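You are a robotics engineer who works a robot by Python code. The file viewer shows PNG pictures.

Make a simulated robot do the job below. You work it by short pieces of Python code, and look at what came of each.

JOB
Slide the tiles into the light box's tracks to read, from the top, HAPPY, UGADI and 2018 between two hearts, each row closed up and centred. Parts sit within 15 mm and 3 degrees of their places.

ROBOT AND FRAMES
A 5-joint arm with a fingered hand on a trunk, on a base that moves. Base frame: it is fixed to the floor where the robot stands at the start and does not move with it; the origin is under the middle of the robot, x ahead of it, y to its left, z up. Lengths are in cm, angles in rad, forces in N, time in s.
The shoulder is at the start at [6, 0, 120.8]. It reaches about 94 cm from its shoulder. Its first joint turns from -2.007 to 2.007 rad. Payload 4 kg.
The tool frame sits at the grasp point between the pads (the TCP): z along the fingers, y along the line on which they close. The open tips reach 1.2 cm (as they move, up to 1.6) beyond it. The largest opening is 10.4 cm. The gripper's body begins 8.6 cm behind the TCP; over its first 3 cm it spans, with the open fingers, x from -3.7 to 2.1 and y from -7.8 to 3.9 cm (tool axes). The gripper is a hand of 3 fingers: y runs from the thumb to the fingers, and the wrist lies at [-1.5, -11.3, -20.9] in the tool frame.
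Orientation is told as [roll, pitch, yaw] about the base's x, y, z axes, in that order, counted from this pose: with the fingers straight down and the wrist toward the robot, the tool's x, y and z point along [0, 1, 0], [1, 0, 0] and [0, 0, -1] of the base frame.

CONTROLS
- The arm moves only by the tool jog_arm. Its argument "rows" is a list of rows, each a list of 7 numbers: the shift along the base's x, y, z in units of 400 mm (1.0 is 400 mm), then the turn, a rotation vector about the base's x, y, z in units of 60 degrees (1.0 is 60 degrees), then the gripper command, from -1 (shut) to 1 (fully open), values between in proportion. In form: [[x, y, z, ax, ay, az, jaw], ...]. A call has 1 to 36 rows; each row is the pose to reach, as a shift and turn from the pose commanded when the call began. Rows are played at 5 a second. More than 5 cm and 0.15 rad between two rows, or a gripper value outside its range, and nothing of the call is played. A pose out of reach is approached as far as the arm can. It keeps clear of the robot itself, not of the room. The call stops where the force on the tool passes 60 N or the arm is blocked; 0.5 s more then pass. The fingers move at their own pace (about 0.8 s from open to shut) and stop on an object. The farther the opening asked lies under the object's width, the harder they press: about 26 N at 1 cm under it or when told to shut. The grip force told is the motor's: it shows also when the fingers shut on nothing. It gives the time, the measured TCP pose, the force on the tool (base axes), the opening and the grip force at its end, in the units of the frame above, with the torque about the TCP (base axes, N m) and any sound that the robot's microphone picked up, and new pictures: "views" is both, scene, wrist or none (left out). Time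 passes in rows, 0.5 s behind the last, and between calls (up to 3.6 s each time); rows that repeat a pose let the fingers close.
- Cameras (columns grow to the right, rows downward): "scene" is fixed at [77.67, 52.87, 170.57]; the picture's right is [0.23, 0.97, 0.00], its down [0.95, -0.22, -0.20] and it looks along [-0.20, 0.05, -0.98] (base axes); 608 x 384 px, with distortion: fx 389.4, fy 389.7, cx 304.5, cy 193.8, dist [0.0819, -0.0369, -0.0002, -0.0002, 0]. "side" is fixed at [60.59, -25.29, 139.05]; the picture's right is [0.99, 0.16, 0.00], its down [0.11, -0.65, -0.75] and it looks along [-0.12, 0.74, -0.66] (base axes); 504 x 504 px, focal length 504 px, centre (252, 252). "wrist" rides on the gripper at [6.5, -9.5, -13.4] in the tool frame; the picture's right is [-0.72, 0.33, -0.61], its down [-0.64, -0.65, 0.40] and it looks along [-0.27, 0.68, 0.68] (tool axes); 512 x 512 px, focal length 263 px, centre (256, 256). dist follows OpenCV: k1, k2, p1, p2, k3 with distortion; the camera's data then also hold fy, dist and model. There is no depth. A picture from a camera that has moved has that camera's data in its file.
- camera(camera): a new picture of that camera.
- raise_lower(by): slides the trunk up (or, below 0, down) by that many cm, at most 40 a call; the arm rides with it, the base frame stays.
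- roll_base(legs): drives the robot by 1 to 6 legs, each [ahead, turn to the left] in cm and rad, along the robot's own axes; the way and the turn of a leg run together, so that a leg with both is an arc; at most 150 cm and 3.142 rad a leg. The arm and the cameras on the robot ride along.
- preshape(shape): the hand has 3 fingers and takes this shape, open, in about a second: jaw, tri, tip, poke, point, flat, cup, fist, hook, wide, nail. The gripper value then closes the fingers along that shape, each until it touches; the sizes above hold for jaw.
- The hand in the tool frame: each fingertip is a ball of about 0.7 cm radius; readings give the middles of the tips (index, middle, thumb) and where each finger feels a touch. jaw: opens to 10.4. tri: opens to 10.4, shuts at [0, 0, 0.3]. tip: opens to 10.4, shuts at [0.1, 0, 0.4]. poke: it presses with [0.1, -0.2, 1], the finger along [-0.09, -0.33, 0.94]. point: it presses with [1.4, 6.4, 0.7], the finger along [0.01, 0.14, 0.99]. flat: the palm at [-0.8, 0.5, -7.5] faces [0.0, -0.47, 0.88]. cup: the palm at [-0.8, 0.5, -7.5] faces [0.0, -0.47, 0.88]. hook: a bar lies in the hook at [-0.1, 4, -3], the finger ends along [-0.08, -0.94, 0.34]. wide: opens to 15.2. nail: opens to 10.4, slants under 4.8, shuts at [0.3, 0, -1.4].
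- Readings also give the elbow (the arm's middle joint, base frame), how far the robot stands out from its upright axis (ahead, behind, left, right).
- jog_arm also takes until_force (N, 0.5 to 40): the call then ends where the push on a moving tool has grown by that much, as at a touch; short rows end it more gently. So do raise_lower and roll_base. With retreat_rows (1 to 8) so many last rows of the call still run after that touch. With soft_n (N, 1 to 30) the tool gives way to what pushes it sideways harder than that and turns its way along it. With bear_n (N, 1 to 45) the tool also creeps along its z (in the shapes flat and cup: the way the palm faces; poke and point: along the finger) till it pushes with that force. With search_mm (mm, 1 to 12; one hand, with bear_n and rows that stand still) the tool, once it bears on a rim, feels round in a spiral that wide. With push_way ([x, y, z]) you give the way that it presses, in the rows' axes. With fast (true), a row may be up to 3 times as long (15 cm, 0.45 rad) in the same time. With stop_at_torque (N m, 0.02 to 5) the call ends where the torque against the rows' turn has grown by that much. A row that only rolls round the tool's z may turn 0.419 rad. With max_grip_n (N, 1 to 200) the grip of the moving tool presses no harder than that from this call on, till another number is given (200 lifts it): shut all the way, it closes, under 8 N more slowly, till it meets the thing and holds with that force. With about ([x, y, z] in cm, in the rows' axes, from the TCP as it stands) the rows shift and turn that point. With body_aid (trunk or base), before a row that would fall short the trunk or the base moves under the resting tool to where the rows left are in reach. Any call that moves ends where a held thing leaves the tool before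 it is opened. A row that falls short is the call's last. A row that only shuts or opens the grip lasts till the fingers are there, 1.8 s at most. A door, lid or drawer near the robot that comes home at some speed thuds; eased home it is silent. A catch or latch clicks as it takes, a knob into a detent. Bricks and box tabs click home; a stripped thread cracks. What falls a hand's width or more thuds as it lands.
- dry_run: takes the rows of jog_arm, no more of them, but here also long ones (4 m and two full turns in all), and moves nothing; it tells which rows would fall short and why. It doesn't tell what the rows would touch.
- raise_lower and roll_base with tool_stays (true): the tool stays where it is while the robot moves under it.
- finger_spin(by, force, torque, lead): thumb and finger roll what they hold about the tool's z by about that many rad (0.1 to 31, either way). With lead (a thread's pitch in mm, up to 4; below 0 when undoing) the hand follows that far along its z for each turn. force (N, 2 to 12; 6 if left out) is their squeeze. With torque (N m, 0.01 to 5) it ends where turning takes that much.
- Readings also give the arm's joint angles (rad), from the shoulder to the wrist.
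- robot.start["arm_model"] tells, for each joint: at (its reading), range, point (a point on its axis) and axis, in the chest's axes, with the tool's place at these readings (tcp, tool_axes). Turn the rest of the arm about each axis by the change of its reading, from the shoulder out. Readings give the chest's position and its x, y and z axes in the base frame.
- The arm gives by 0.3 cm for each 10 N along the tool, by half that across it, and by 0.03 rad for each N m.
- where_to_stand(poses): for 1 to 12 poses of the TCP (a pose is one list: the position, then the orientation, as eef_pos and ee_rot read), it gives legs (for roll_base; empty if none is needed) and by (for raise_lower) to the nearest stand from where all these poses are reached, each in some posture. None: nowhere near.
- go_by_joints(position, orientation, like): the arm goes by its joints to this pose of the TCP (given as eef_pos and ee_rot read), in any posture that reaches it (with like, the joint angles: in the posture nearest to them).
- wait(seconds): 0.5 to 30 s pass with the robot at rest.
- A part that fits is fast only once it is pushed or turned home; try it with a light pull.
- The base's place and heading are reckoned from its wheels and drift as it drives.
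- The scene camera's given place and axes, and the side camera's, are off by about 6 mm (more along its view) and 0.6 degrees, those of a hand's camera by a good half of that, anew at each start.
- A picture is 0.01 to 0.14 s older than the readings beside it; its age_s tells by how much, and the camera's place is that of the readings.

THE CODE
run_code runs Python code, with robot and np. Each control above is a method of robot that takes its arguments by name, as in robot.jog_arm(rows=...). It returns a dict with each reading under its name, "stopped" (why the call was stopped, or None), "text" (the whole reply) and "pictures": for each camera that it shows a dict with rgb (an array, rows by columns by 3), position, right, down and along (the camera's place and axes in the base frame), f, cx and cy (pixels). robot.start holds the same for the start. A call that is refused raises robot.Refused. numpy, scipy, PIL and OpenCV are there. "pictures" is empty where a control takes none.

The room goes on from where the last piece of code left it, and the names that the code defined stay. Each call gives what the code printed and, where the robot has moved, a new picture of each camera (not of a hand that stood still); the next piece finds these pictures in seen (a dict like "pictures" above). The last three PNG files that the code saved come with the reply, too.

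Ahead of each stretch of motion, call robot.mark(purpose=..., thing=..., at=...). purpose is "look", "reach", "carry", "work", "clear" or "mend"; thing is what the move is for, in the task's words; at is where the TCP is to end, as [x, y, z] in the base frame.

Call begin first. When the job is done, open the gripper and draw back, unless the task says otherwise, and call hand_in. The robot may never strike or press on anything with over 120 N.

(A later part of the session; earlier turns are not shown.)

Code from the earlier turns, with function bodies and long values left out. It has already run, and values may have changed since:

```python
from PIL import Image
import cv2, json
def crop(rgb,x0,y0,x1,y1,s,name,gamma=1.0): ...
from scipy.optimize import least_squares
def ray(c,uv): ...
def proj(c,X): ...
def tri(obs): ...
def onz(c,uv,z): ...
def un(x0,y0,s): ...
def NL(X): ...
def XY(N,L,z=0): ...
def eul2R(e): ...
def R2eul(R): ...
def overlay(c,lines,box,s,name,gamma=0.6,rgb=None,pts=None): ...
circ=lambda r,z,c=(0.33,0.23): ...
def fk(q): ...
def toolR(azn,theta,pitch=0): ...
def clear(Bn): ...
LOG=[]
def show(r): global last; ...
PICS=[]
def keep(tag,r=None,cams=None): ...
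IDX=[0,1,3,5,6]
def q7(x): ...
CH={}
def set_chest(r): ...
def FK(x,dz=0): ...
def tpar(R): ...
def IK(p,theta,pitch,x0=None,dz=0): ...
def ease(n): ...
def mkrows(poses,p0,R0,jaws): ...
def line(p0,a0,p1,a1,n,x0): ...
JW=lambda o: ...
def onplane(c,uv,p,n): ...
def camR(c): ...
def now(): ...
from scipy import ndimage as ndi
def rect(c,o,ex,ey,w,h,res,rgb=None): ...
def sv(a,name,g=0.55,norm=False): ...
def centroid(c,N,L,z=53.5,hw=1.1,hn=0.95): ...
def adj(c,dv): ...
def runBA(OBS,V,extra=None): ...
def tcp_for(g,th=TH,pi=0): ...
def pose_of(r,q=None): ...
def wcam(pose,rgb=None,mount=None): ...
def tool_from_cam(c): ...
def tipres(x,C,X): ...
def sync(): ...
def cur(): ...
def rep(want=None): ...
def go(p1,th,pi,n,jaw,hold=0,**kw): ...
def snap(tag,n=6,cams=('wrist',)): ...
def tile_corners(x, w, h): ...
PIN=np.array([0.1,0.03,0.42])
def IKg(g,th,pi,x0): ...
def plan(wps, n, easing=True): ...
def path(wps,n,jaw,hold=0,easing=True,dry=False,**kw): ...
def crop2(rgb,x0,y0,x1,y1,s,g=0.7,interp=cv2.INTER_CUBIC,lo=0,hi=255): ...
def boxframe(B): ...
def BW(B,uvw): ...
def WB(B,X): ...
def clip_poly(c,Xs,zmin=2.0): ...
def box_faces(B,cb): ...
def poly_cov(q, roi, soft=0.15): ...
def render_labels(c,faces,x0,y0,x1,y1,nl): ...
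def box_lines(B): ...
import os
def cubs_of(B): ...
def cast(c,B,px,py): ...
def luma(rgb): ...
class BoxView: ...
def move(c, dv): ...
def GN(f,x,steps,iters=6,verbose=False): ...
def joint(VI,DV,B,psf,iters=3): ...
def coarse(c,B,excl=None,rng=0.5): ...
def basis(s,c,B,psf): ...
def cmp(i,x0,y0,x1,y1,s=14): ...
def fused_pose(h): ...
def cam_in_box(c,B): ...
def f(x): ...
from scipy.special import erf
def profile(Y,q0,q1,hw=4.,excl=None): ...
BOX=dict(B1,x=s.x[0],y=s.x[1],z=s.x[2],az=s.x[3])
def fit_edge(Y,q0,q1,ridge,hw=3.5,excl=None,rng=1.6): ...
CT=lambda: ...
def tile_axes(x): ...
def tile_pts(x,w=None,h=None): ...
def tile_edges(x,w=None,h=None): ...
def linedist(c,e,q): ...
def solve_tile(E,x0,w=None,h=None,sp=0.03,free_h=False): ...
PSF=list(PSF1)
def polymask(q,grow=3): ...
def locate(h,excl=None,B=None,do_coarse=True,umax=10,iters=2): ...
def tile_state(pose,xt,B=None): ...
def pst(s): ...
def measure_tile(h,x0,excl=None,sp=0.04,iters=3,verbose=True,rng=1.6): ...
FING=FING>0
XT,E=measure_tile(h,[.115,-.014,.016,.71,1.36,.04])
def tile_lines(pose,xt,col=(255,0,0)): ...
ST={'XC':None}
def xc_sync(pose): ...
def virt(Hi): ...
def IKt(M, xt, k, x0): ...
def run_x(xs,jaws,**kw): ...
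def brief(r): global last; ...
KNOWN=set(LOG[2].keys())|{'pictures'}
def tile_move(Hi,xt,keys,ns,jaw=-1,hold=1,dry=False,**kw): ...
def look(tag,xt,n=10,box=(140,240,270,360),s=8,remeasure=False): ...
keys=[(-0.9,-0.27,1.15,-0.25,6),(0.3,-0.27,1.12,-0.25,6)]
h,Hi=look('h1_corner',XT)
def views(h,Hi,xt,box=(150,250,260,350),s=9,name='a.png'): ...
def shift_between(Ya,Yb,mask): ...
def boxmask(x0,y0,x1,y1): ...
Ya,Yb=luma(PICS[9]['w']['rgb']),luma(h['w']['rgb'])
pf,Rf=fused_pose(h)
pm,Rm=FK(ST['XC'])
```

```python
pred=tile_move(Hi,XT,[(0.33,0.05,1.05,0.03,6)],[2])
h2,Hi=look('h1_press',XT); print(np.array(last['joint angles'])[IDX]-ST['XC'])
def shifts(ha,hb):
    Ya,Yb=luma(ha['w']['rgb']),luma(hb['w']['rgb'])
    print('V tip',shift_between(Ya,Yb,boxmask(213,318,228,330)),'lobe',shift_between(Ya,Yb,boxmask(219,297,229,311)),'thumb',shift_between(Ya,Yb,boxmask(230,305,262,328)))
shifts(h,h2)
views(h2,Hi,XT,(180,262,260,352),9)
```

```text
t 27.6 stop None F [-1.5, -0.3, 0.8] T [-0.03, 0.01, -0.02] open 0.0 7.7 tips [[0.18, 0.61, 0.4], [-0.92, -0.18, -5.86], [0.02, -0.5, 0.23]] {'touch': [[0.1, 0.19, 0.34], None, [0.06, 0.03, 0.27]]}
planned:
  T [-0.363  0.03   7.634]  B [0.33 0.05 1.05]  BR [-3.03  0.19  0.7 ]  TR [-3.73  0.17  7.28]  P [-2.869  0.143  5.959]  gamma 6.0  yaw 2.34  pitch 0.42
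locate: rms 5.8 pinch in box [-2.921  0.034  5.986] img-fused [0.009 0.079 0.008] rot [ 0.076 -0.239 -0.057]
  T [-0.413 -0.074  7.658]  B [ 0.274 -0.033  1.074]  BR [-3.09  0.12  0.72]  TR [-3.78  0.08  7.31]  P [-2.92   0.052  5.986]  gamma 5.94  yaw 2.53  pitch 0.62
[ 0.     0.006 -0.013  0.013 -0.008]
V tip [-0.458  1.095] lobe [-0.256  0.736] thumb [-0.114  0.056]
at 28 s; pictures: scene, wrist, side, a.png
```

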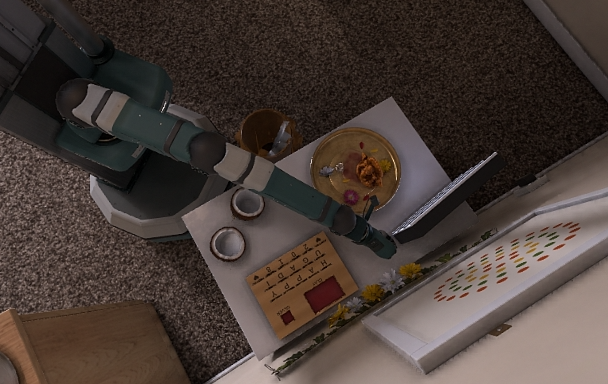

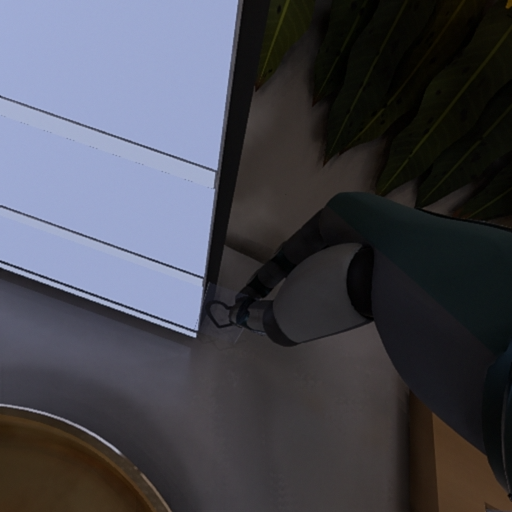

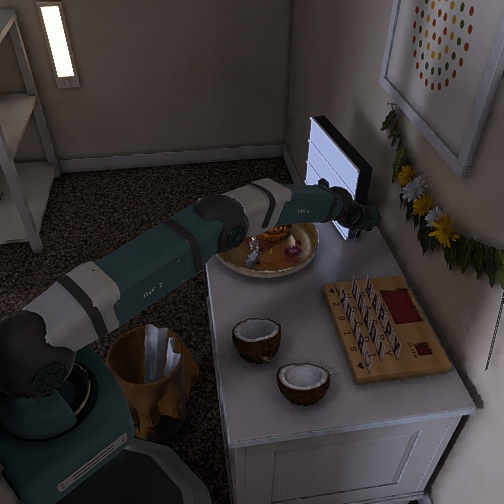

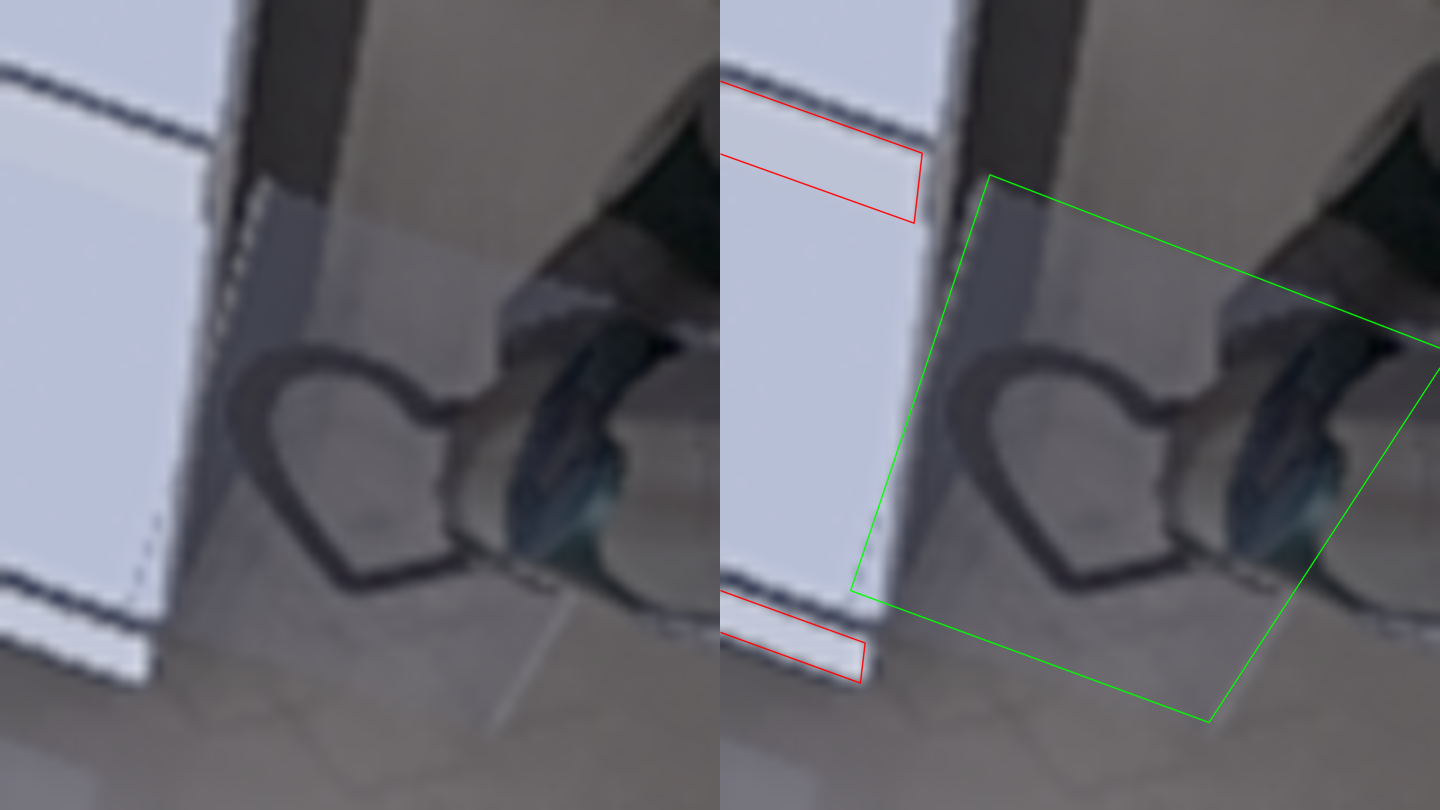

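```python
def boxedges_mask(c,grow=2):
    gy,gx=np.mgrid[:512,:512]; lab=cast(c,BOX,gx.ravel()+.5,gy.ravel()+.5).reshape(512,512); lab[lab==6]=0; 
    bright=((lab>0)&(lab!=5)).astype(np.uint8); return cv2.dilate(bright,np.ones((2*grow+1,)*2))>0
for hh in (h,h2):
    ex=boxedges_mask(hh['wi'],1); x,E=measure_tile(hh,XT,ex); hh['E']=E; pst(tile_state(hh['img'],x))
    for k in E: print(k,E[k][0],E[k][2])
Image.fromarray(np.vstack([np.hstack([crop2(hh['w']['rgb'],186,306,246,348,12,1.0,cv2.INTER_NEAREST,lo=120,hi=220),crop2(hh['w']['rgb'],186,306,246,348,12,1.0,lo=30,hi=80)]) for hh in (h,h2)])).save('a.png')
```

```text
tile: ypr [ 7.18  -0.176  0.644] grip [0.718 1.388 0.019] chi2 4.4 edge sd {'left': 0.13, 'right': 0.04, 'top': 0.45, 'bot': 0.41}
  T [-0.368 -0.187  7.611]  B [ 0.244 -0.195  1.02 ]  BR [-3.12 -0.03  0.71]  TR [-3.73 -0.02  7.3 ]  P [-2.893 -0.059  5.983]  gamma 5.3  yaw 2.79  pitch 0.19
left [array([208.615, 285.742]), array([204.7  , 296.979])] [-3.947 37.669]
right [array([240.707, 332.704]), array([236.896, 338.827])] [ 1.658 13.207]
top [array([217.406, 284.237]), array([231.556, 289.599])] [3.348]
bot [array([206.989, 332.565]), array([225.492, 339.146])] [-0.895]
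tile: ypr [ 8.465 -1.238  0.359] grip [0.714 1.301 0.045] chi2 4.0 edge sd {'left': 0.12, 'right': 0.04, 'top': 0.42, 'bot': 0.3}
  T [-0.385 -0.113  7.527]  B [ 0.224 -0.14   0.935]  BR [-3.14  0.11  0.62]  TR [-3.75  0.14  7.22]  P [-2.917  0.079  5.986]  gamma 5.28  yaw 4.24  pitch 0.16
left [array([207.835, 287.034]), array([203.726, 300.643])] [-6.237 34.098]
right [array([240.791, 333.045]), array([236.838, 339.646])] [ 1.841 14.107]
top [array([216.972, 285.035]), array([231.206, 289.942])] [3.367]
bot [array([206.389, 334.41 ]), array([225.27 , 340.648])] [-1.008]
at 28 s; pictures: a.png
```

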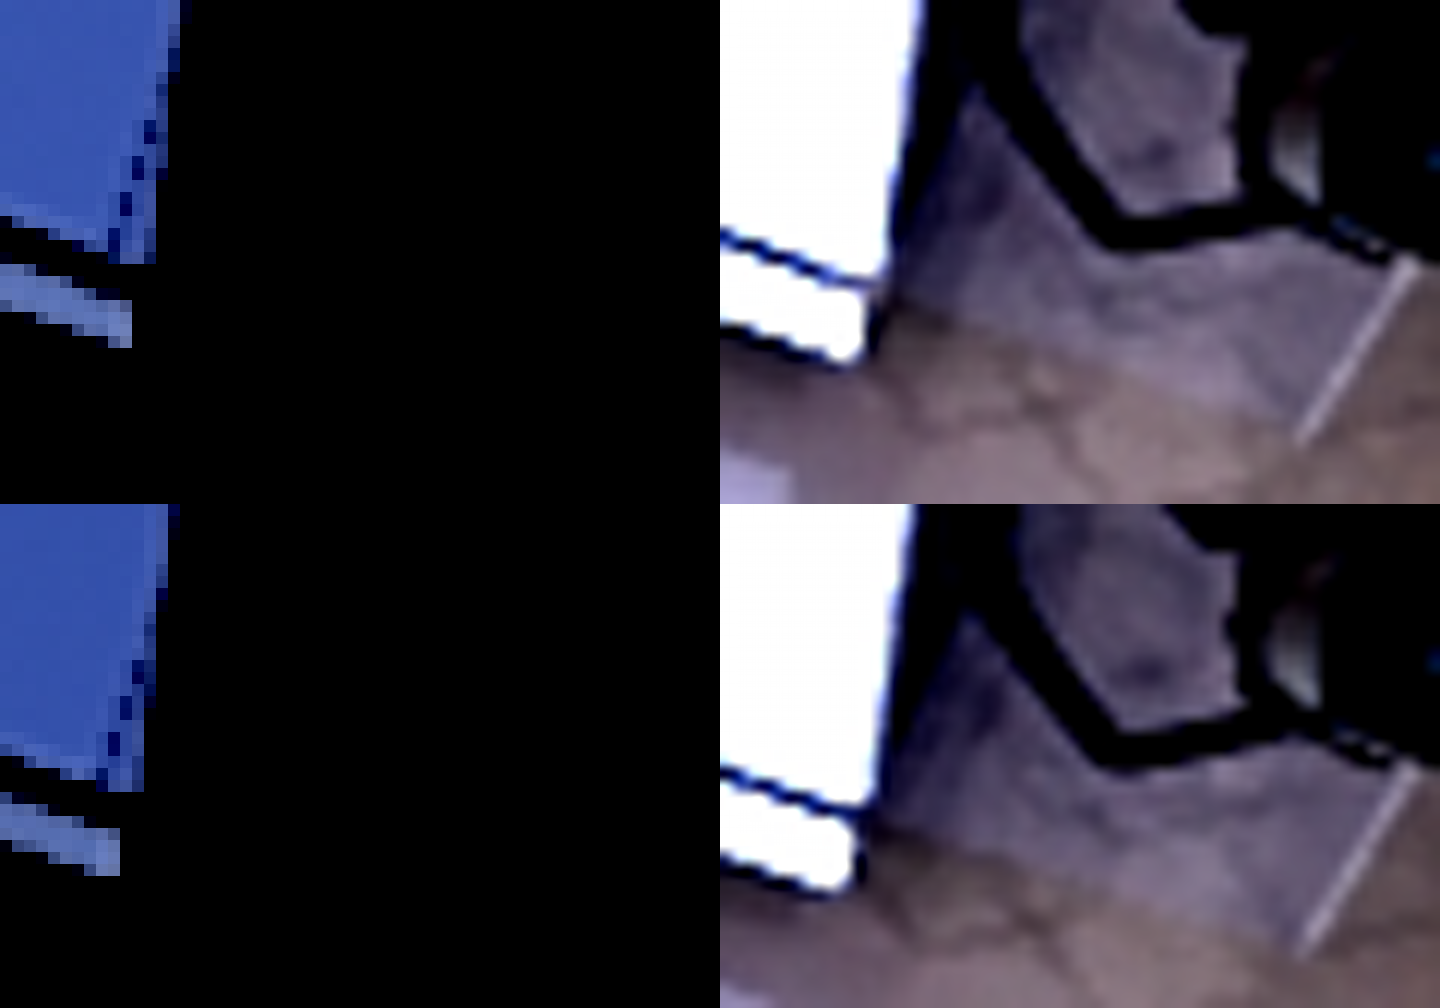

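```python
o_,u_,v_=boxframe(BOX)
for hh in (h,h2):
    c=hh['wi']; print('cam',WB(BOX,c['position']))
    for vv in (-0.31,-0.178,-0.11):
        print(vv,[WB(BOX,onplane(c,q,o_+vv*v_,v_)) for q in hh['E']['bot'][0]],[WB(BOX,onplane(c,q,o_+vv*v_,v_)) for q in hh['E']['top'][0]])
    ov=[(BW(BOX,[(3,vv,ww),(-3.5,vv,ww)]),col) for vv,ww,col in [(-0.178,0.8,(255,0,0)),(-0.311,0.8,(0,255,0)),(-0.11,0.58,(255,255,0))]]
    c2=dict(c); c2['rgb']=np.clip((c['rgb']-30)/50*255,0,255)
    overlay(c2,ov,(186,316,246,348),20,'a.png' if hh is h else 'b.png',1.0)
print(np.round(luma(h2['w']['rgb'])[322:336,190:204]).astype(int))
```

```text
cam [-2.807 -9.424 20.938]
-0.31 [array([-0.808, -0.31 ,  1.185]), array([-2.351, -0.31 ,  1.208])] [array([-0.892, -0.31 ,  7.847]), array([-1.802, -0.31 ,  7.82 ])]
-0.178 [array([-0.779, -0.178,  0.899]), array([-2.345, -0.178,  0.922])] [array([-0.864, -0.178,  7.658]), array([-1.787, -0.178,  7.63 ])]
-0.11 [array([-0.764, -0.11 ,  0.751]), array([-2.341, -0.11 ,  0.775])] [array([-0.85, -0.11,  7.56]), array([-1.78 , -0.11 ,  7.532])]
cam [-2.939 -9.546 20.791]
-0.31 [array([-0.827, -0.31 ,  1.251]), array([-2.379, -0.31 ,  1.347])] [array([-0.931, -0.31 ,  7.878]), array([-1.835, -0.31 ,  7.894])]
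-0.178 [array([-0.797, -0.178,  0.971]), array([-2.371, -0.178,  1.069])] [array([-0.903, -0.178,  7.693]), array([-1.819, -0.178,  7.71 ])]
-0.11 [array([-0.782, -0.11 ,  0.827]), array([-2.367, -0.11 ,  0.926])] [array([-0.888, -0.11 ,  7.598]), array([-1.811, -0.11 ,  7.615])]
[[153 153 152 152 154 149 127 145 113  61  29  21  26  33]
 [153 152 153 153 155 150 126 144 100  55  25  21  31  34]
 [153 153 153 153 154 149 149 151  95  52  26  23  33  33]
 [152 153 153 154 149 122 148 153  84  43  25  29  33  33]
 [156 154 153 155 150 123 148 151  80  41  28  32  33  34]
 [156 159 160 159 150 146 151 141  73  37  33  35  36  37]
 [102 145 160 152 129 149 155 142  72  34  33  35  36  39]
 [ 39  69  82  97 122 150 153 139  72  34  34  35  38  39]
 [ 52  32  27  39  66  90  94  87  49  34  34  37  40  40]
 [108  89  79  47  28  35  38  38  32  34  36  38  40  40]
 [160 160 147 108  88  81  51  35  32  33  37  39  39  40]
 [163 164 163 160 163 152  83  41  33  31  33  35  36  39]
 [164 164 163 163 168 166  97  49  36  34  36  36  36  37]
 [149 162 161 164 170 168  88  33  37  38  39  38  38  38]]
at 28 s; pictures: a.png, b.png
```

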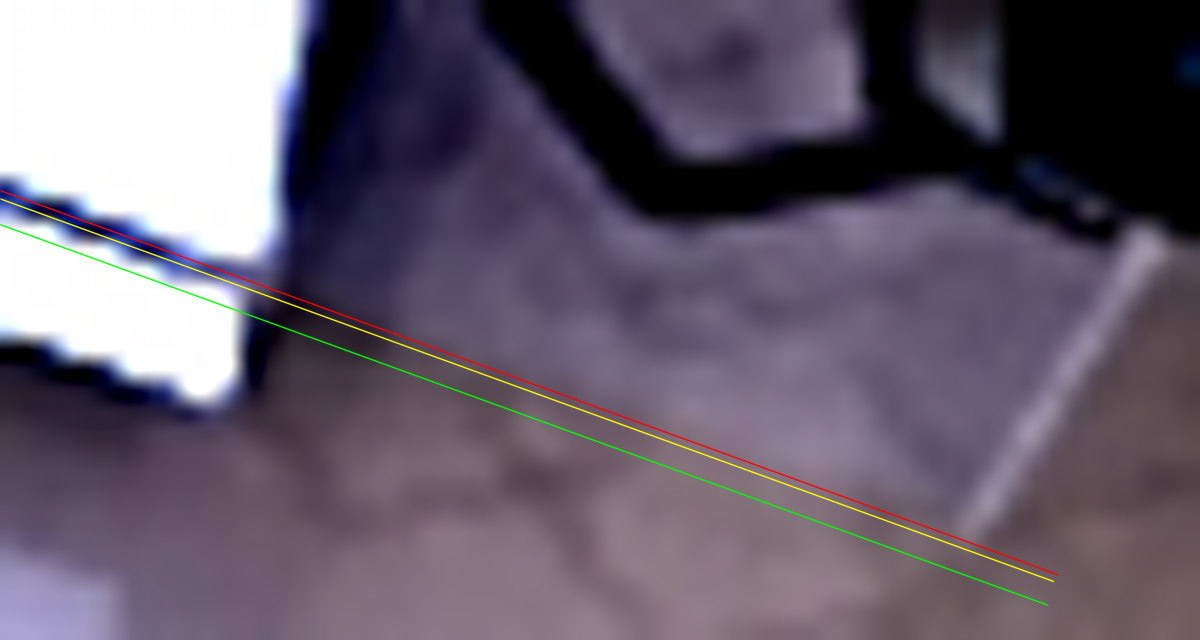

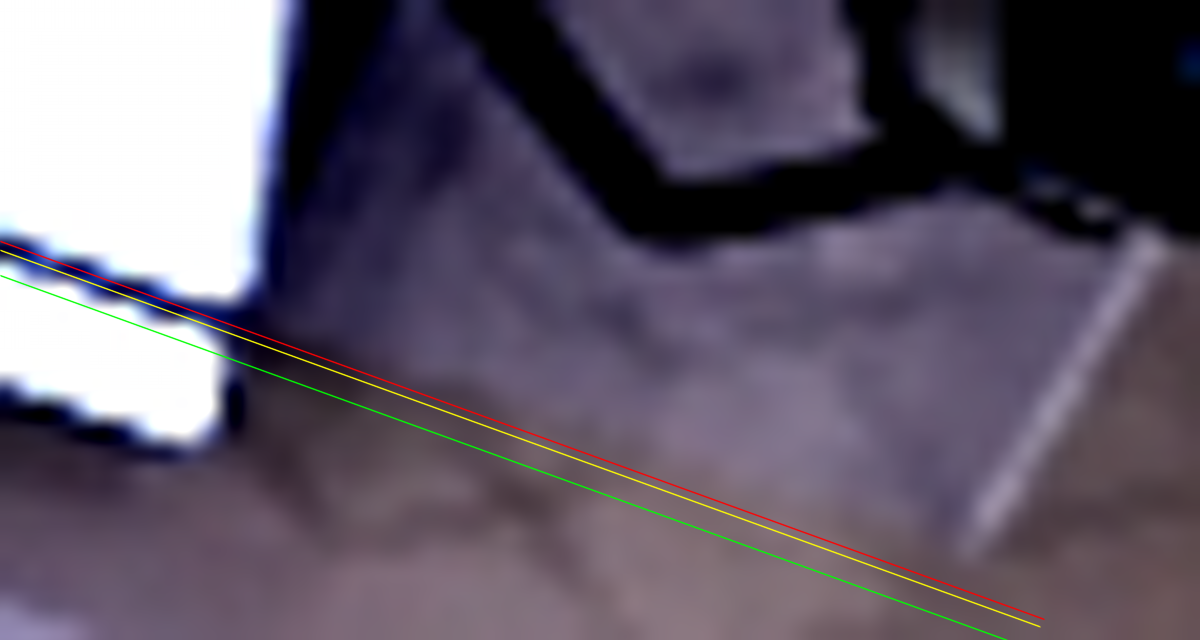

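```python
def line_prof(hh,k,u0,u1,B=None,c=None):
    B=B or BOX; c=c or hh['wi']; z=B['z0']+k*B['pitch']+B['b']
    q=proj(c,BW(B,[(u0,-B['g']-B['tl']/2,z),(u1,-B['g']-B['tl']/2,z)])); Y=luma(hh['w']['rgb'])
    a,s,y,nr,n=profile(Y,q[0],q[1],3.0); 
    def f(x):
        d=s-(x[0]-5); A=np.stack([np.ones_like(a),erf(d/.8),erf((d+x[1]/2)/.75)-erf((d-x[1]/2)/.75)],1); kk=np.linalg.lstsq(A,y,rcond=None)[0]; f.k=kk; return A@kk-y
    x=least_squares(f,[5,1.5]).x; return round(float((x[0]-5)*np.sign(nr[1])),2),round(float(x[1]),2)
for hh in (PICS[9],h,h2):
    print([[line_prof(hh,k,a,b) for a,b in((0.5,2.5),(2.5,5),(5,7))] for k in (0,1,2)])
TM=polymask(proj(CT(),tile_pts(XT)[0]),2)
bv=BoxView(h2['w']['rgb'],h2['wi'],BOX,TM,10); r=bv.res(h2['wi'],BOX,PSF); print(bv.k)
a=np.clip(128+3*bv.pic(r)[0:350,0:270],0,255); a[~bv.m[0:350,0:270]]=90
Image.fromarray(cv2.resize(a.astype(np.uint8),None,fx=3.5,fy=3.5,interpolation=cv2.INTER_NEAREST)).save('a.png')
```

```text
[[(-0.57, 2.37), (-0.53, 2.36), (-0.52, 2.35)], [(-0.26, 2.16), (-0.25, 2.21), (-0.24, 2.21)], [(0.1, 2.21), (0.04, 2.2), (-0.04, 2.21)]]
[[(-0.56, 2.3), (-0.51, 2.31), (-0.49, 2.31)], [(-0.18, 2.06), (-0.17, 2.04), (-0.18, 2.14)], [(0.08, 2.21), (0.05, 2.18), (-0.01, 2.17)]]
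[[(-0.57, 2.28), (-0.5, 2.3), (-0.46, 2.29)], [(-0.16, 2.0), (-0.13, 2.01), (-0.13, 2.07)], [(0.09, 2.12), (0.05, 2.12), (-0.02, 2.14)]]
[151.811 157.112  74.199  53.357  18.922  35.311  -1.906   1.146   0.414  -1.293  -1.929  -5.513  -3.493]
at 28 s; pictures: a.png
```

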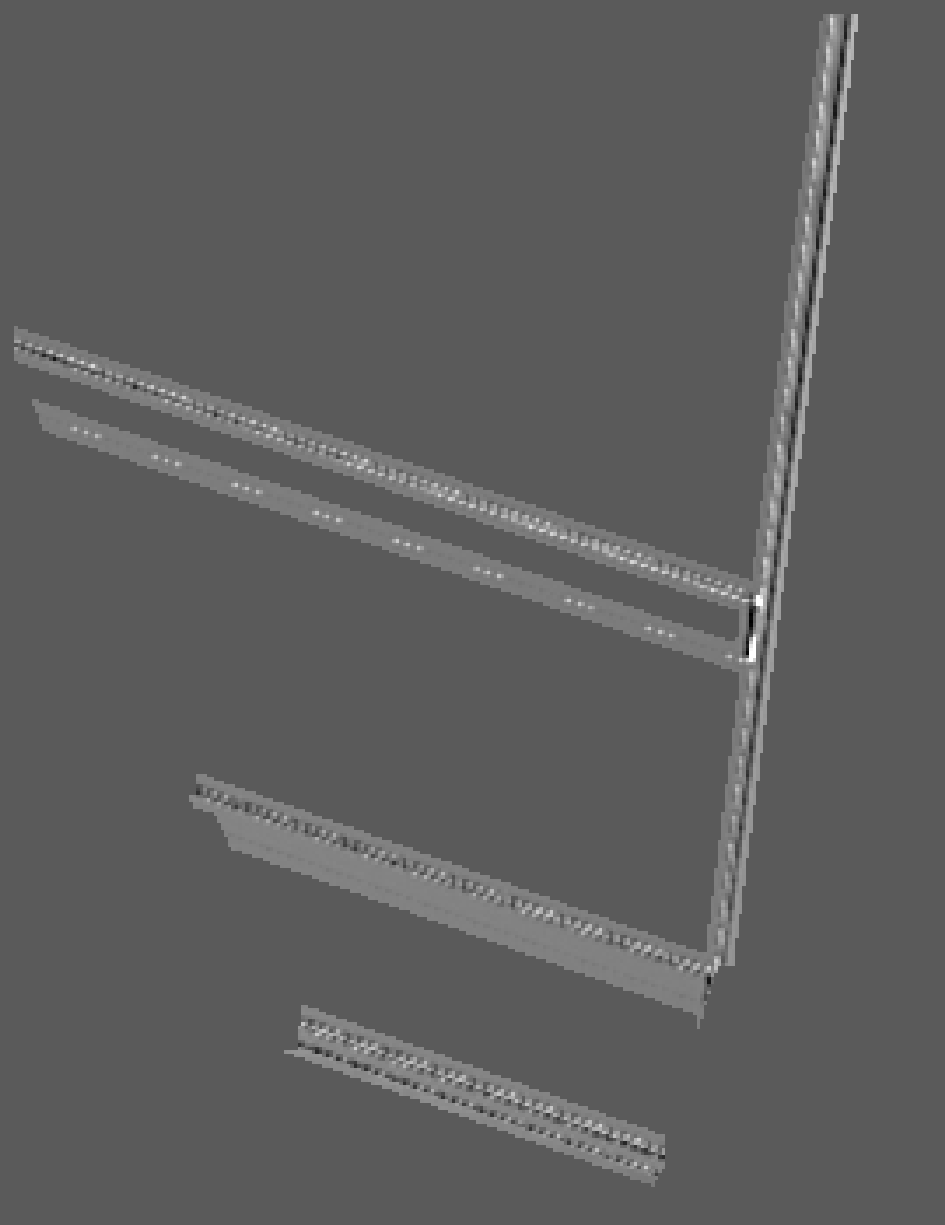

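```python
POFF=0.13
def solve_tile(E,x0,w=None,h=None,sp=0.03,extra=None):
    c=CT()
    def f(x):
        ed=tile_edges(x,w,h); r=[]
        for k,(qs,sd,_) in E.items(): r+=[linedist(c,ed[k],q)/np.hypot(sd,0.04) for q in qs]
        return np.r_[r,(x[5]-POFF)/sp,x[:3]/0.3,extra(x) if extra else []]
    s=least_squares(f,x0[:6]); return s.x,s.fun,np.sqrt(np.diag(np.linalg.inv(s.jac.T@s.jac)))
_,E9=measure_tile(PICS[9],XT,verbose=False)
for TW,THt in [(3.40,6.6),(3.40,6.7),(3.42,6.6),(3.42,6.68),(3.42,6.75),(3.44,6.68)]:
    x9,r,sd=solve_tile(E9,XT,sp=0.2); print(TW,THt,np.degrees(x9[:3]),x9[3:],round(r@r,1)); pst(tile_state(h['img'],x9))
    x2,r,sd=solve_tile(h2['E'],XT,sp=0.2,extra=lambda x:[(x[5]-x9[5])/.01]); print('    h2',round(r@r,1),end=''); pst(tile_state(h2['img'],x2))
```

```text
3.4 6.6 [ 6.671 -0.936  0.94 ] [0.725 1.297 0.086] 0.4
  T [-0.356 -0.079  7.534]  B [ 0.285 -0.175  0.965]  BR [-3.1  -0.04  0.63]  TR [-3.74  0.05  7.2 ]  P [-2.89   0.007  5.982]  gamma 5.6  yaw 2.26  pitch -0.61
    h2 3.1  T [-0.373 -0.067  7.461]  B [ 0.238 -0.119  0.89 ]  BR [-3.14  0.13  0.57]  TR [-3.75  0.19  7.15]  P [-2.914  0.123  5.986]  gamma 5.33  yaw 4.27  pitch -0.05
3.4 6.7 [ 6.681 -0.41   0.96 ] [0.727 1.361 0.052] 1.5
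  T [-0.367 -0.125  7.599]  B [ 0.288 -0.162  0.931]  BR [-3.09 -0.03  0.6 ]  TR [-3.75  0.01  7.27]  P [-2.892 -0.026  5.983]  gamma 5.62  yaw 2.28  pitch -0.09
    h2 4.7  T [-0.384 -0.113  7.525]  B [ 0.241 -0.103  0.854]  BR [-3.14  0.15  0.54]  TR [-3.76  0.14  7.21]  P [-2.917  0.09   5.986]  gamma 5.33  yaw 4.31  pitch 0.48
3.42 6.6 [ 6.667 -1.145  0.934] [0.74  1.194 0.156] 0.2
  T [-0.337 -0.007  7.43 ]  B [ 0.302 -0.127  0.862]  BR [-3.1   0.01  0.53]  TR [-3.74  0.13  7.1 ]  P [-2.887  0.077  5.981]  gamma 5.59  yaw 2.26  pitch -0.82
    h2 2.8  T [-0.354  0.006  7.36 ]  B [ 0.256 -0.071  0.789]  BR [-3.14  0.18  0.47]  TR [-3.75  0.26  7.04]  P [-2.909  0.192  5.985]  gamma 5.34  yaw 4.27  pitch -0.26
3.42 6.68 [ 6.675 -0.719  0.951] [0.742 1.245 0.128] 0.7
  T [-0.346 -0.044  7.483]  B [ 0.304 -0.116  0.835]  BR [-3.1   0.02  0.5 ]  TR [-3.75  0.09  7.15]  P [-2.888  0.049  5.982]  gamma 5.61  yaw 2.27  pitch -0.39
    h2 3.7  T [-0.363 -0.032  7.411]  B [ 0.258 -0.058  0.76 ]  BR [-3.14  0.2   0.44]  TR [-3.76  0.23  7.09]  P [-2.911  0.164  5.986]  gamma 5.34  yaw 4.3  pitch 0.17
3.42 6.75 [ 6.683 -0.357  0.964] [0.743 1.289 0.104] 1.5
  T [-0.354 -0.076  7.528]  B [ 0.307 -0.106  0.811]  BR [-3.09  0.03  0.48]  TR [-3.75  0.06  7.19]  P [-2.889  0.025  5.983]  gamma 5.62  yaw 2.28  pitch -0.03
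    h2 4.8  T [-0.371 -0.064  7.456]  B [ 0.26  -0.048  0.735]  BR [-3.14  0.21  0.42]  TR [-3.77  0.19  7.14]  P [-2.913  0.141  5.987]  gamma 5.33  yaw 4.33  pitch 0.54
3.44 6.68 [ 6.672 -0.924  0.945] [0.756 1.142 0.197] 0.5
  T [-0.328  0.029  7.38 ]  B [ 0.321 -0.067  0.732]  BR [-3.1   0.07  0.4 ]  TR [-3.75  0.16  7.04]  P [-2.886  0.118  5.981]  gamma 5.6  yaw 2.26  pitch -0.6
    h2 3.4  T [-0.344  0.041  7.31 ]  B [ 0.275 -0.011  0.659]  BR [-3.14  0.25  0.34]  TR [-3.76  0.3   6.99]  P [-2.906  0.233  5.986]  gamma 5.34  yaw 4.3  pitch -0.04
at 28 s; pictures: none, as the robot has not moved
```

```python
TW,THt=3.42,6.68
XT,_,_=solve_tile(E9,XT,sp=0.2); XT2,_,_=solve_tile(h2['E'],XT,sp=0.2,extra=lambda x:[(x[5]-XT[5])/.01])
def pinch_state(pose,off=None):
    p,R=pose; off=POFF if off is None else off; az,th,pi=tpar(R)
    return np.r_[WB(BOX,p+R@(PIN+[0,off,0])),np.degrees([th,pi,az-BOX['az']])]
def IKp(M,k,x0):
    s=least_squares(lambda x:(pinch_state(M(x))[:5]-k)*[1,1,1,.2,.2],x0); assert np.linalg.norm(s.fun)<0.01,(k,s.fun); return s.x
def pinch_move(Hi,keys,ns,jaw=-1,hold=1,**kw):
    M=virt(Hi); x=ST['XC']; k0=pinch_state(M(x))[:5]; xs=[]
    for k1,n in zip(keys,ns):
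        k1=np.array(k1,float)
        for u in np.arange(1,n+1)/n: x=IKp(M,k0+(k1-k0)*u,x); xs.append(x)
        k0=k1
    pred=M(xs[-1]); run_x(xs+[xs[-1]]*hold,jaw,**kw); print('planned pinch:',pinch_state(pred)); return pred
k=pinch_state(Hi); print(k)
pinch_move(Hi,[k[:5]+[0.15,0,-0.19,0,0]],[2])
h3,Hi=look('h1_low',XT2); print('pinch',pinch_state(Hi)); shifts(h2,h3)
x3,E=measure_tile(h3,XT2,boxedges_mask(h3['wi'],1),sp=0.01); pst(tile_state(Hi,x3))
views(h3,Hi,x3,(180,262,260,352),9)
```

```text
[-2.931  0.164  5.987 27.576  0.653 -4.301]
t 28.6 stop None F [-0.2, -0.2, 0.5] T [-0.03, 0.02, 0.0] open 0.0 8.5 tips [[0.18, 0.61, 0.4], [-0.92, -0.18, -5.86], [0.02, -0.5, 0.23]] {'touch': [[0.05, 0.17, 0.26], None, [0.12, 0.18, 0.25]]}
planned pinch: [-2.781  0.164  5.797 27.576  0.653 -4.208]
locate: rms 5.9 pinch in box [-2.737  0.084  5.86 ] img-fused [0.005 0.105 0.048] rot [ 0.049 -0.251 -0.046]
  T [-0.18   0.018  7.288]  B [ 0.446 -0.013  0.637]  BR [-2.95  0.25  0.32]  TR [-3.58  0.28  6.97]  P [-2.727  0.215  5.86 ]  gamma 5.38  yaw 4.34  pitch 0.14
pinch [-2.746  0.214  5.861 27.617  0.621 -4.262]
V tip [-0.319 -0.284] lobe [0.09  0.363] thumb [-0.041 -0.039]
tile: ypr [12.106 -0.433  0.488] grip [0.741 1.276 0.13 ] chi2 1.0 edge sd {'right': 0.03, 'top': 0.5, 'bot': 0.42}
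  T [-0.199 -0.167  7.383]  B [ 0.439 -0.109  0.734]  BR [-2.93  0.36  0.41]  TR [-3.57  0.3   7.06]  P [-2.719  0.213  5.863]  gamma 5.36  yaw 7.92  pitch 1.25
at 29 s; pictures: scene, wrist, side, a.png
```

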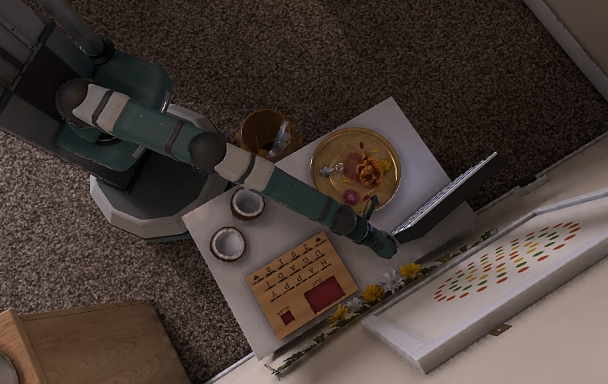

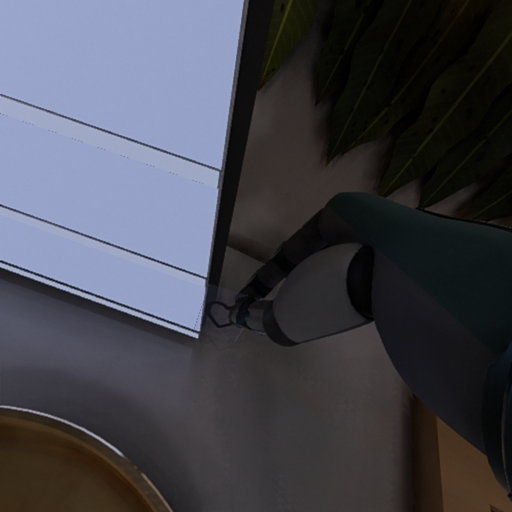

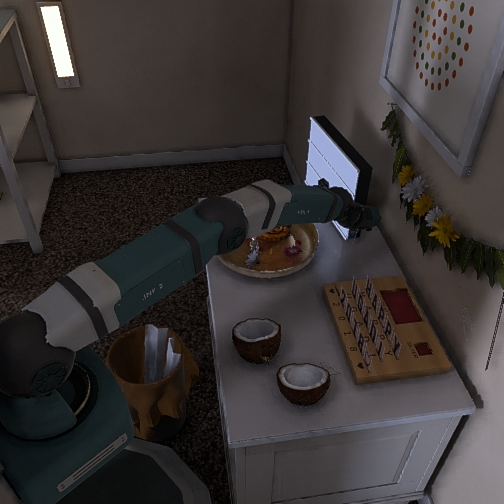

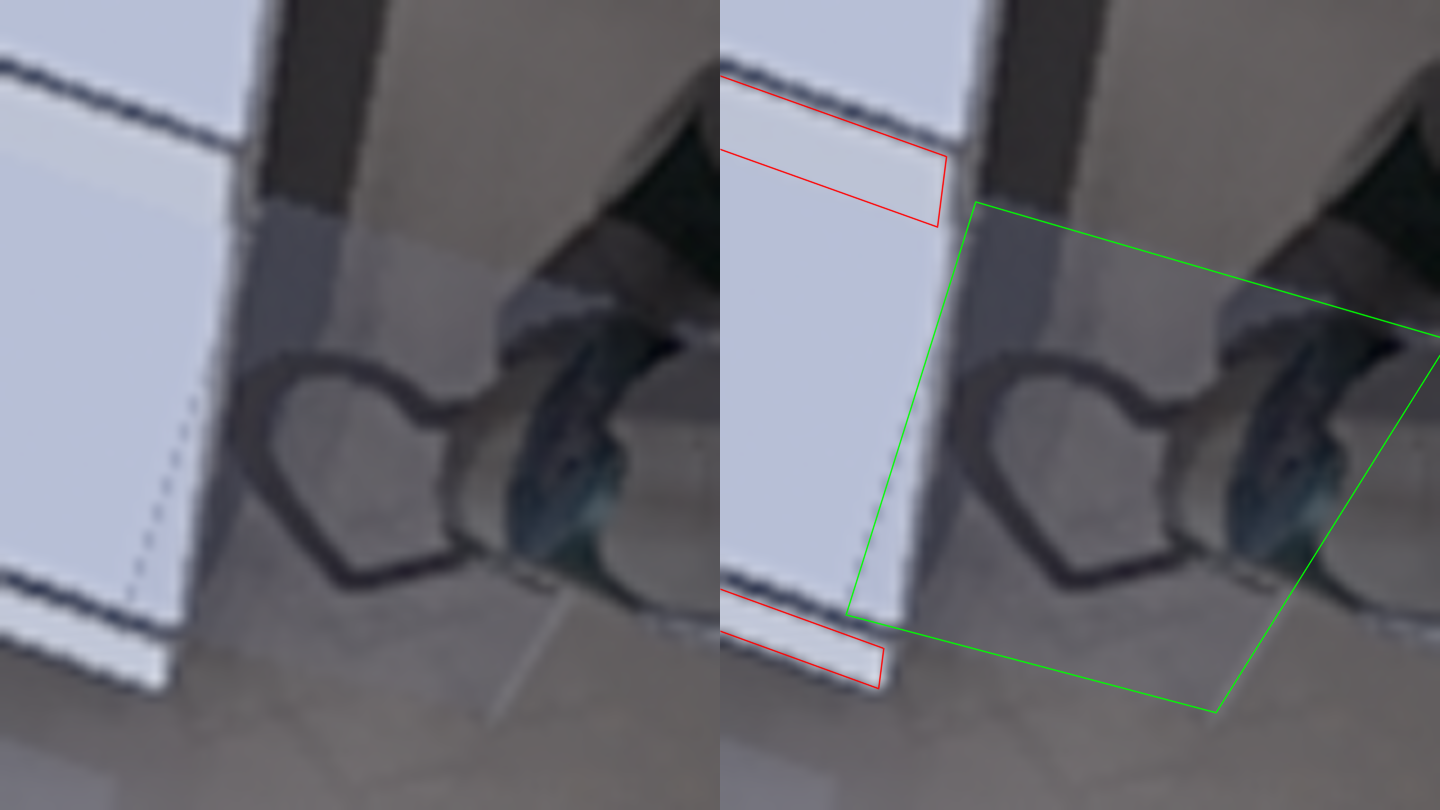

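```python
def to_tile(q,x,off=0):
    c=CT(); TR,l,n,u=tile_axes(x); out=[]
    for qq in q:
        X=onplane(c,qq,TR+off*n,n); out.append([(X-TR)@l,(X-TR)@u])
    return np.array(out)
def from_tile(a,x,off=0):
    TR,l,n,u=tile_axes(x); return proj(CT(),TR+off*n+a[:,[0]]*l+a[:,[1]]*u)
def grads(rgb):
    Y=np.log(luma(rgb)+8); gx=ndi.gaussian_filter(Y,0.6,order=(0,1)); gy=ndi.gaussian_filter(Y,0.6,order=(1,0)); return gx,gy
def peak(gx,gy,q,nr,rng=2.0):
    s=np.arange(-rng,rng+.01,.1); pts=q[:,None,:]+s[None,:,None]*nr[:,None,:]-0.5
    g=ndi.map_coordinates(gx,[pts[...,1],pts[...,0]],order=3)*nr[:,[0]]+ndi.map_coordinates(gy,[pts[...,1],pts[...,0]],order=3)*nr[:,[1]]
    i=np.clip(g.argmax(1),1,len(s)-2); k=np.arange(len(q)); a,b,c=g[k,i-1],g[k,i],g[k,i+1]
    off=s[i]+0.1*np.clip(0.5*(a-c)/np.minimum(a-2*b+c,-1e-9),-1,1); return off,np.where((b>=a)&(b>=c),b,0)
FINGD=cv2.dilate(FING.astype(np.uint8),np.ones((3,3)))>0
def make_template(hh,x,excl=None):
    gx,gy=grads(hh['w']['rgb']); mag=np.hypot(gx,gy)
    m=np.zeros((512,512),np.uint8); cv2.fillPoly(m,[np.round(proj(CT(),tile_pts(x)[0])-.5).astype(np.int32)],1); m=(cv2.erode(m,np.ones((5,5)))>0)&~FINGD
    if excl is not None: m&=~excl
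    th=0.5*np.percentile(mag[m],97); py,px=np.nonzero(m&(mag>th)); q=np.stack([px+.5,py+.5],1); nr=np.stack([gx[py,px],gy[py,px]],1)/mag[py,px][:,None]
    off,g=peak(gx,gy,q,nr,1.0); ok=(abs(off)<0.55)&(g>th); q=q[ok]+off[ok,None]*nr[ok]; nr=nr[ok]
    return dict(a=to_tile(q,x),b=to_tile(q+np.stack([-nr[:,1],nr[:,0]],1)*.5,x),x=np.array(x),g=g[ok])
def track(hh,tpl,x0,slip=0.03,verbose=True):
    c=hh.get('wi'); W=hh['w']['rgb']; gx,gy=grads(W); x=np.array(x0)
    if c is not None:
        yy,xx=np.mgrid[240:380,150:300]; lab=np.zeros((512,512),np.uint8); lab[240:380,150:300]=cast(c,BOX,xx.ravel()+.5,yy.ravel()+.5).reshape(yy.shape); lab[lab==6]=0; lab[lab==2]=1
    else: lab=np.zeros((512,512),np.uint8)
    k5=np.ones((3,3)); edge=cv2.dilate(lab,k5)!=cv2.erode(lab,k5); edge5=cv2.dilate(edge.astype(np.uint8),k5)>0
    for it,rng in enumerate((2.5,1.5,1.0,1.0)):
        q=from_tile(tpl['a'],x); t_=from_tile(tpl['b'],x)-q; t_/=np.linalg.norm(t_,axis=1)[:,None]; nr=np.stack([t_[:,1],-t_[:,0]],1)
        off,g=peak(gx,gy,q,nr,rng); qi=q.astype(int); ok=(g>0.35*tpl['g'])&~edge5[qi[:,1],qi[:,0]]&~FINGD[qi[:,1],qi[:,0]]; qo=q+off[:,None]*nr
        EE=[]
        if it>0:
          for k,e in tile_edges(x).items():
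            a,b=proj(CT(),e); rd=k in('left','right'); m=(1.2 if rd else 2.5)/np.hypot(*(b-a))
            for L_ in (0,1,5):
                if L_==1 and not rd: continue
                o=fit_edge(W,a+(b-a)*m,b+(a-b)*m,rd,2.6 if rd else 3.2,FING|edge|(lab!=L_),0.8)
                if o is not None and o[1]<0.5 and np.hypot(*(o[0][0]-o[0][1]))>3 : EE.append((k,L_,o))
        def f(x):
            r=((from_tile(tpl['a'],x)-qo)*nr).sum(1)[ok]/0.5; ed=tile_edges(x)
            return np.r_[r,[linedist(CT(),ed[k],qq)/np.hypot(o[1],0.15 if L_==0 else 0.3) for k,L_,o in EE for qq in o[0]],(x[3:5]-tpl['x'][3:5])/slip,(x[5]-tpl['x'][5])/0.015]
        s=least_squares(f,x,loss='soft_l1',f_scale=1.0); x=s.x
    if verbose: print('track: ypr',np.degrees(x[:3]),'grip',x[3:],'n',ok.sum(),'/',len(ok),'rms px %.2f'%(0.5*np.sqrt(np.mean(s.fun[:ok.sum()]**2))),[(k,L_,np.round([linedist(CT(),tile_edges(x)[k],qq) for qq in o[0]],1).tolist()) for k,L_,o in EE])
    return x
TPL=make_template(PICS[9],XT); print(len(TPL['a']))
for hh,x in ((h,XT),(h2,XT2),(h3,x3)):
    x=track(hh,TPL,x); hh['xt']=x; pst(tile_state(hh['img'],x))
```

```text
118
track: ypr [ 7.688 -0.308  0.612] grip [0.746 1.24  0.126] n 90 / 118 rms px 0.11 [('left', 1, [-0.5, -0.1]), ('left', 5, [-0.2, 0.1]), ('right', 0, [0.0, -0.0]), ('top', 0, [-0.2, 0.0]), ('bot', 0, [-0.3, -0.1])]
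  T [-0.341 -0.102  7.464]  B [ 0.271 -0.126  0.812]  BR [-3.13  0.07  0.5 ]  TR [-3.74  0.09  7.15]  P [-2.886  0.047  5.984]  gamma 5.26  yaw 3.29  pitch 0.1
track: ypr [ 9.629 -1.288  0.44 ] grip [0.746 1.236 0.125] n 86 / 118 rms px 0.13 [('left', 1, [-0.5, 0.1]), ('left', 5, [0.0, -0.2]), ('right', 0, [0.1, -0.0]), ('top', 0, [-0.1, 0.1]), ('bot', 0, [-0.2, 0.3])]
  T [-0.374 -0.087  7.466]  B [ 0.247 -0.121  0.815]  BR [-3.14  0.2   0.5 ]  TR [-3.76  0.24  7.15]  P [-2.909  0.158  5.986]  gamma 5.33  yaw 5.4  pitch 0.21
track: ypr [11.276 -0.642  0.753] grip [0.749 1.241 0.126] n 69 / 118 rms px 0.12 [('left', 1, [-0.3, -0.0]), ('right', 0, [0.0, -0.0]), ('top', 0, [-0.1, 0.2]), ('top', 5, [-0.1, -0.1]), ('bot', 0, [-0.0, -0.7])]
  T [-0.207 -0.125  7.36 ]  B [ 0.459 -0.094  0.713]  BR [-2.92  0.33  0.38]  TR [-3.58  0.3   7.02]  P [-2.721  0.21   5.862]  gamma 5.65  yaw 7.09  pitch 0.97
at 29 s; pictures: none, as the robot has not moved
```

```python
k=pinch_state(Hi); print(k)
pinch_move(Hi,[k[:5]+[0.03,-0.08,-0.08,0,-1.7]],[2])
def look2(tag,tpl,x0,box=(180,262,260,352),n=8,extra_excl=None):
    hh=snap(tag,n); TM=polymask(proj(CT(),tile_pts(x0)[0]),3)
    if extra_excl is not None: TM|=extra_excl
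    Hi=locate(hh,TM); print('pinch',pinch_state(Hi)); x=track(hh,tpl,x0); hh['xt']=x; pst(tile_state(Hi,x)); views(hh,Hi,x,box,9); return hh,Hi,x
h4,Hi,x4=look2('h1_lean',TPL,h3['xt'])
```

```text
[-2.746  0.214  5.861 27.617  0.621 -4.262]
t 29.4 stop None F [0.2, -0.5, 2.5] T [0.03, 0.01, 0.01] open 0.0 6.9 tips [[0.18, 0.61, 0.4], [-0.92, -0.18, -5.86], [0.02, -0.5, 0.23]] {'touch': [[0.1, 0.22, 0.28], None, [0.09, 0.04, 0.25]]}
planned pinch: [-2.716  0.134  5.781 27.617 -1.079 -5.167]
locate: rms 5.9 pinch in box [-2.796  0.012  5.791] img-fused [0.034 0.08  0.06 ] rot [ 0.039 -0.184 -0.028]
pinch [-2.808  0.141  5.789 27.857 -0.986 -5.367]
track: ypr [10.77   0.769  1.979] grip [0.76  1.242 0.126] n 75 / 118 rms px 0.14 [('left', 1, [-0.1, -0.1]), ('left', 5, [-0.2, -0.2]), ('right', 0, [0.0, -0.1]), ('top', 0, [0.0, 0.1]), ('bot', 0, [-0.1, -0.9])]
  T [-0.32  -0.112  7.368]  B [ 0.549 -0.1    0.745]  BR [-2.83  0.22  0.3 ]  TR [-3.7   0.21  6.93]  P [-2.784  0.138  5.793]  gamma 7.43  yaw 5.34  pitch 0.8
at 29 s; pictures: scene, wrist, side, a.png
```

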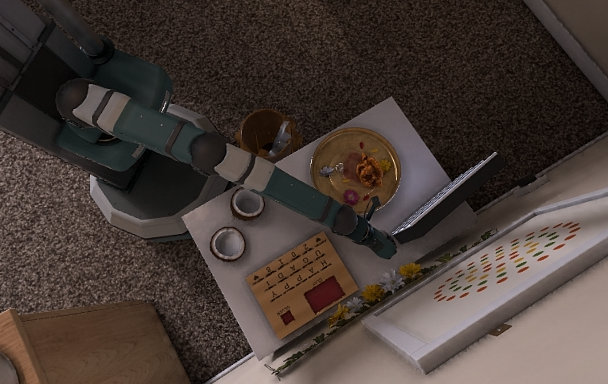

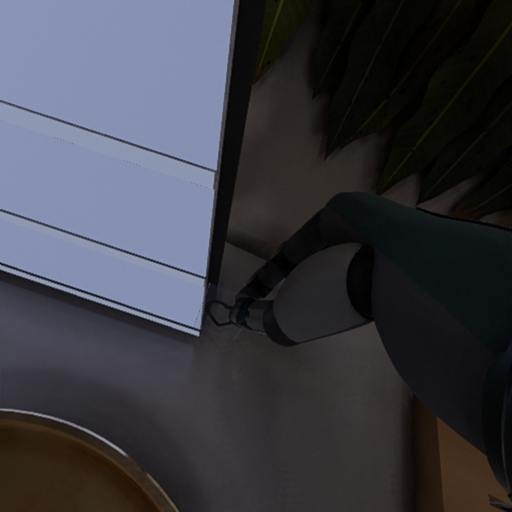

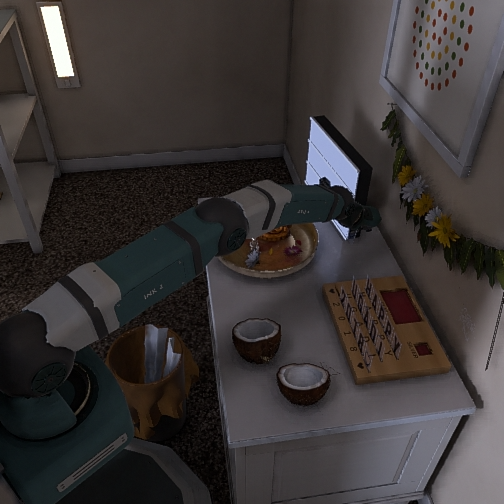

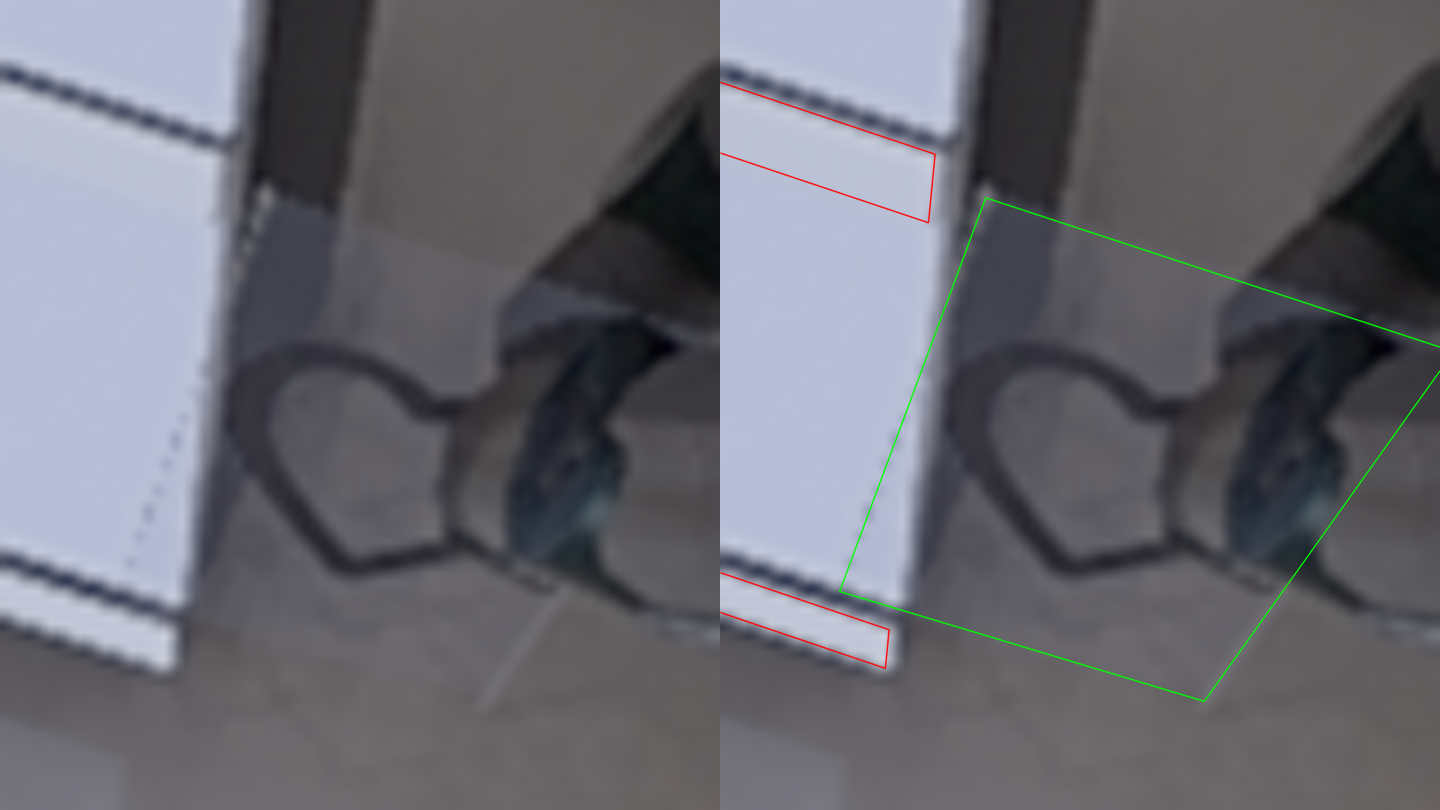

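```python
pinch_move(Hi,[(-2.65,0.15,5.86,26.3,-0.4),(-2.25,0.15,5.91,26.0,-0.3)],[2,3],max_grip_n=5)
h5,Hi,x5=look2('h1_top',TPL,x4)
```

```text
t 30.7 stop None F [0.1, -1.5, 2.4] T [-0.03, 0.02, 0.03] open 0.0 5.2 tips [[0.18, 0.61, 0.4], [-0.83, -0.16, -5.83], [-0.01, -0.43, 0.29]] {'touch': [[0.1, 0.18, 0.28], None, [0.07, -0.08, 0.24]]}
planned pinch: [-2.25   0.15   5.91  26.    -0.3   -2.988]
locate: rms 5.9 pinch in box [-2.234  0.018  6.043] img-fused [ 0.035 -0.026  0.035] rot [ 0.028 -0.236  0.004]
pinch [-2.241  0.148  6.042 26.142 -0.311 -3.142]
track: ypr [10.685  0.701 -1.345] grip [0.769 1.227 0.122] n 58 / 118 rms px 0.14 [('left', 1, [0.1, 0.1]), ('right', 0, [-0.0, -0.0]), ('top', 0, [0.2, 0.1]), ('top', 5, [-0.2, -0.2]), ('bot', 0, [-0.3, -0.0])]
  T [ 0.357 -0.224  7.377]  B [ 0.638 -0.136  0.703]  BR [-2.75  0.31  0.57]  TR [-3.03  0.22  7.24]  P [-2.218  0.139  6.045]  gamma 2.29  yaw 7.51  pitch 1.07
at 31 s; pictures: scene, wrist, side, a.png
```

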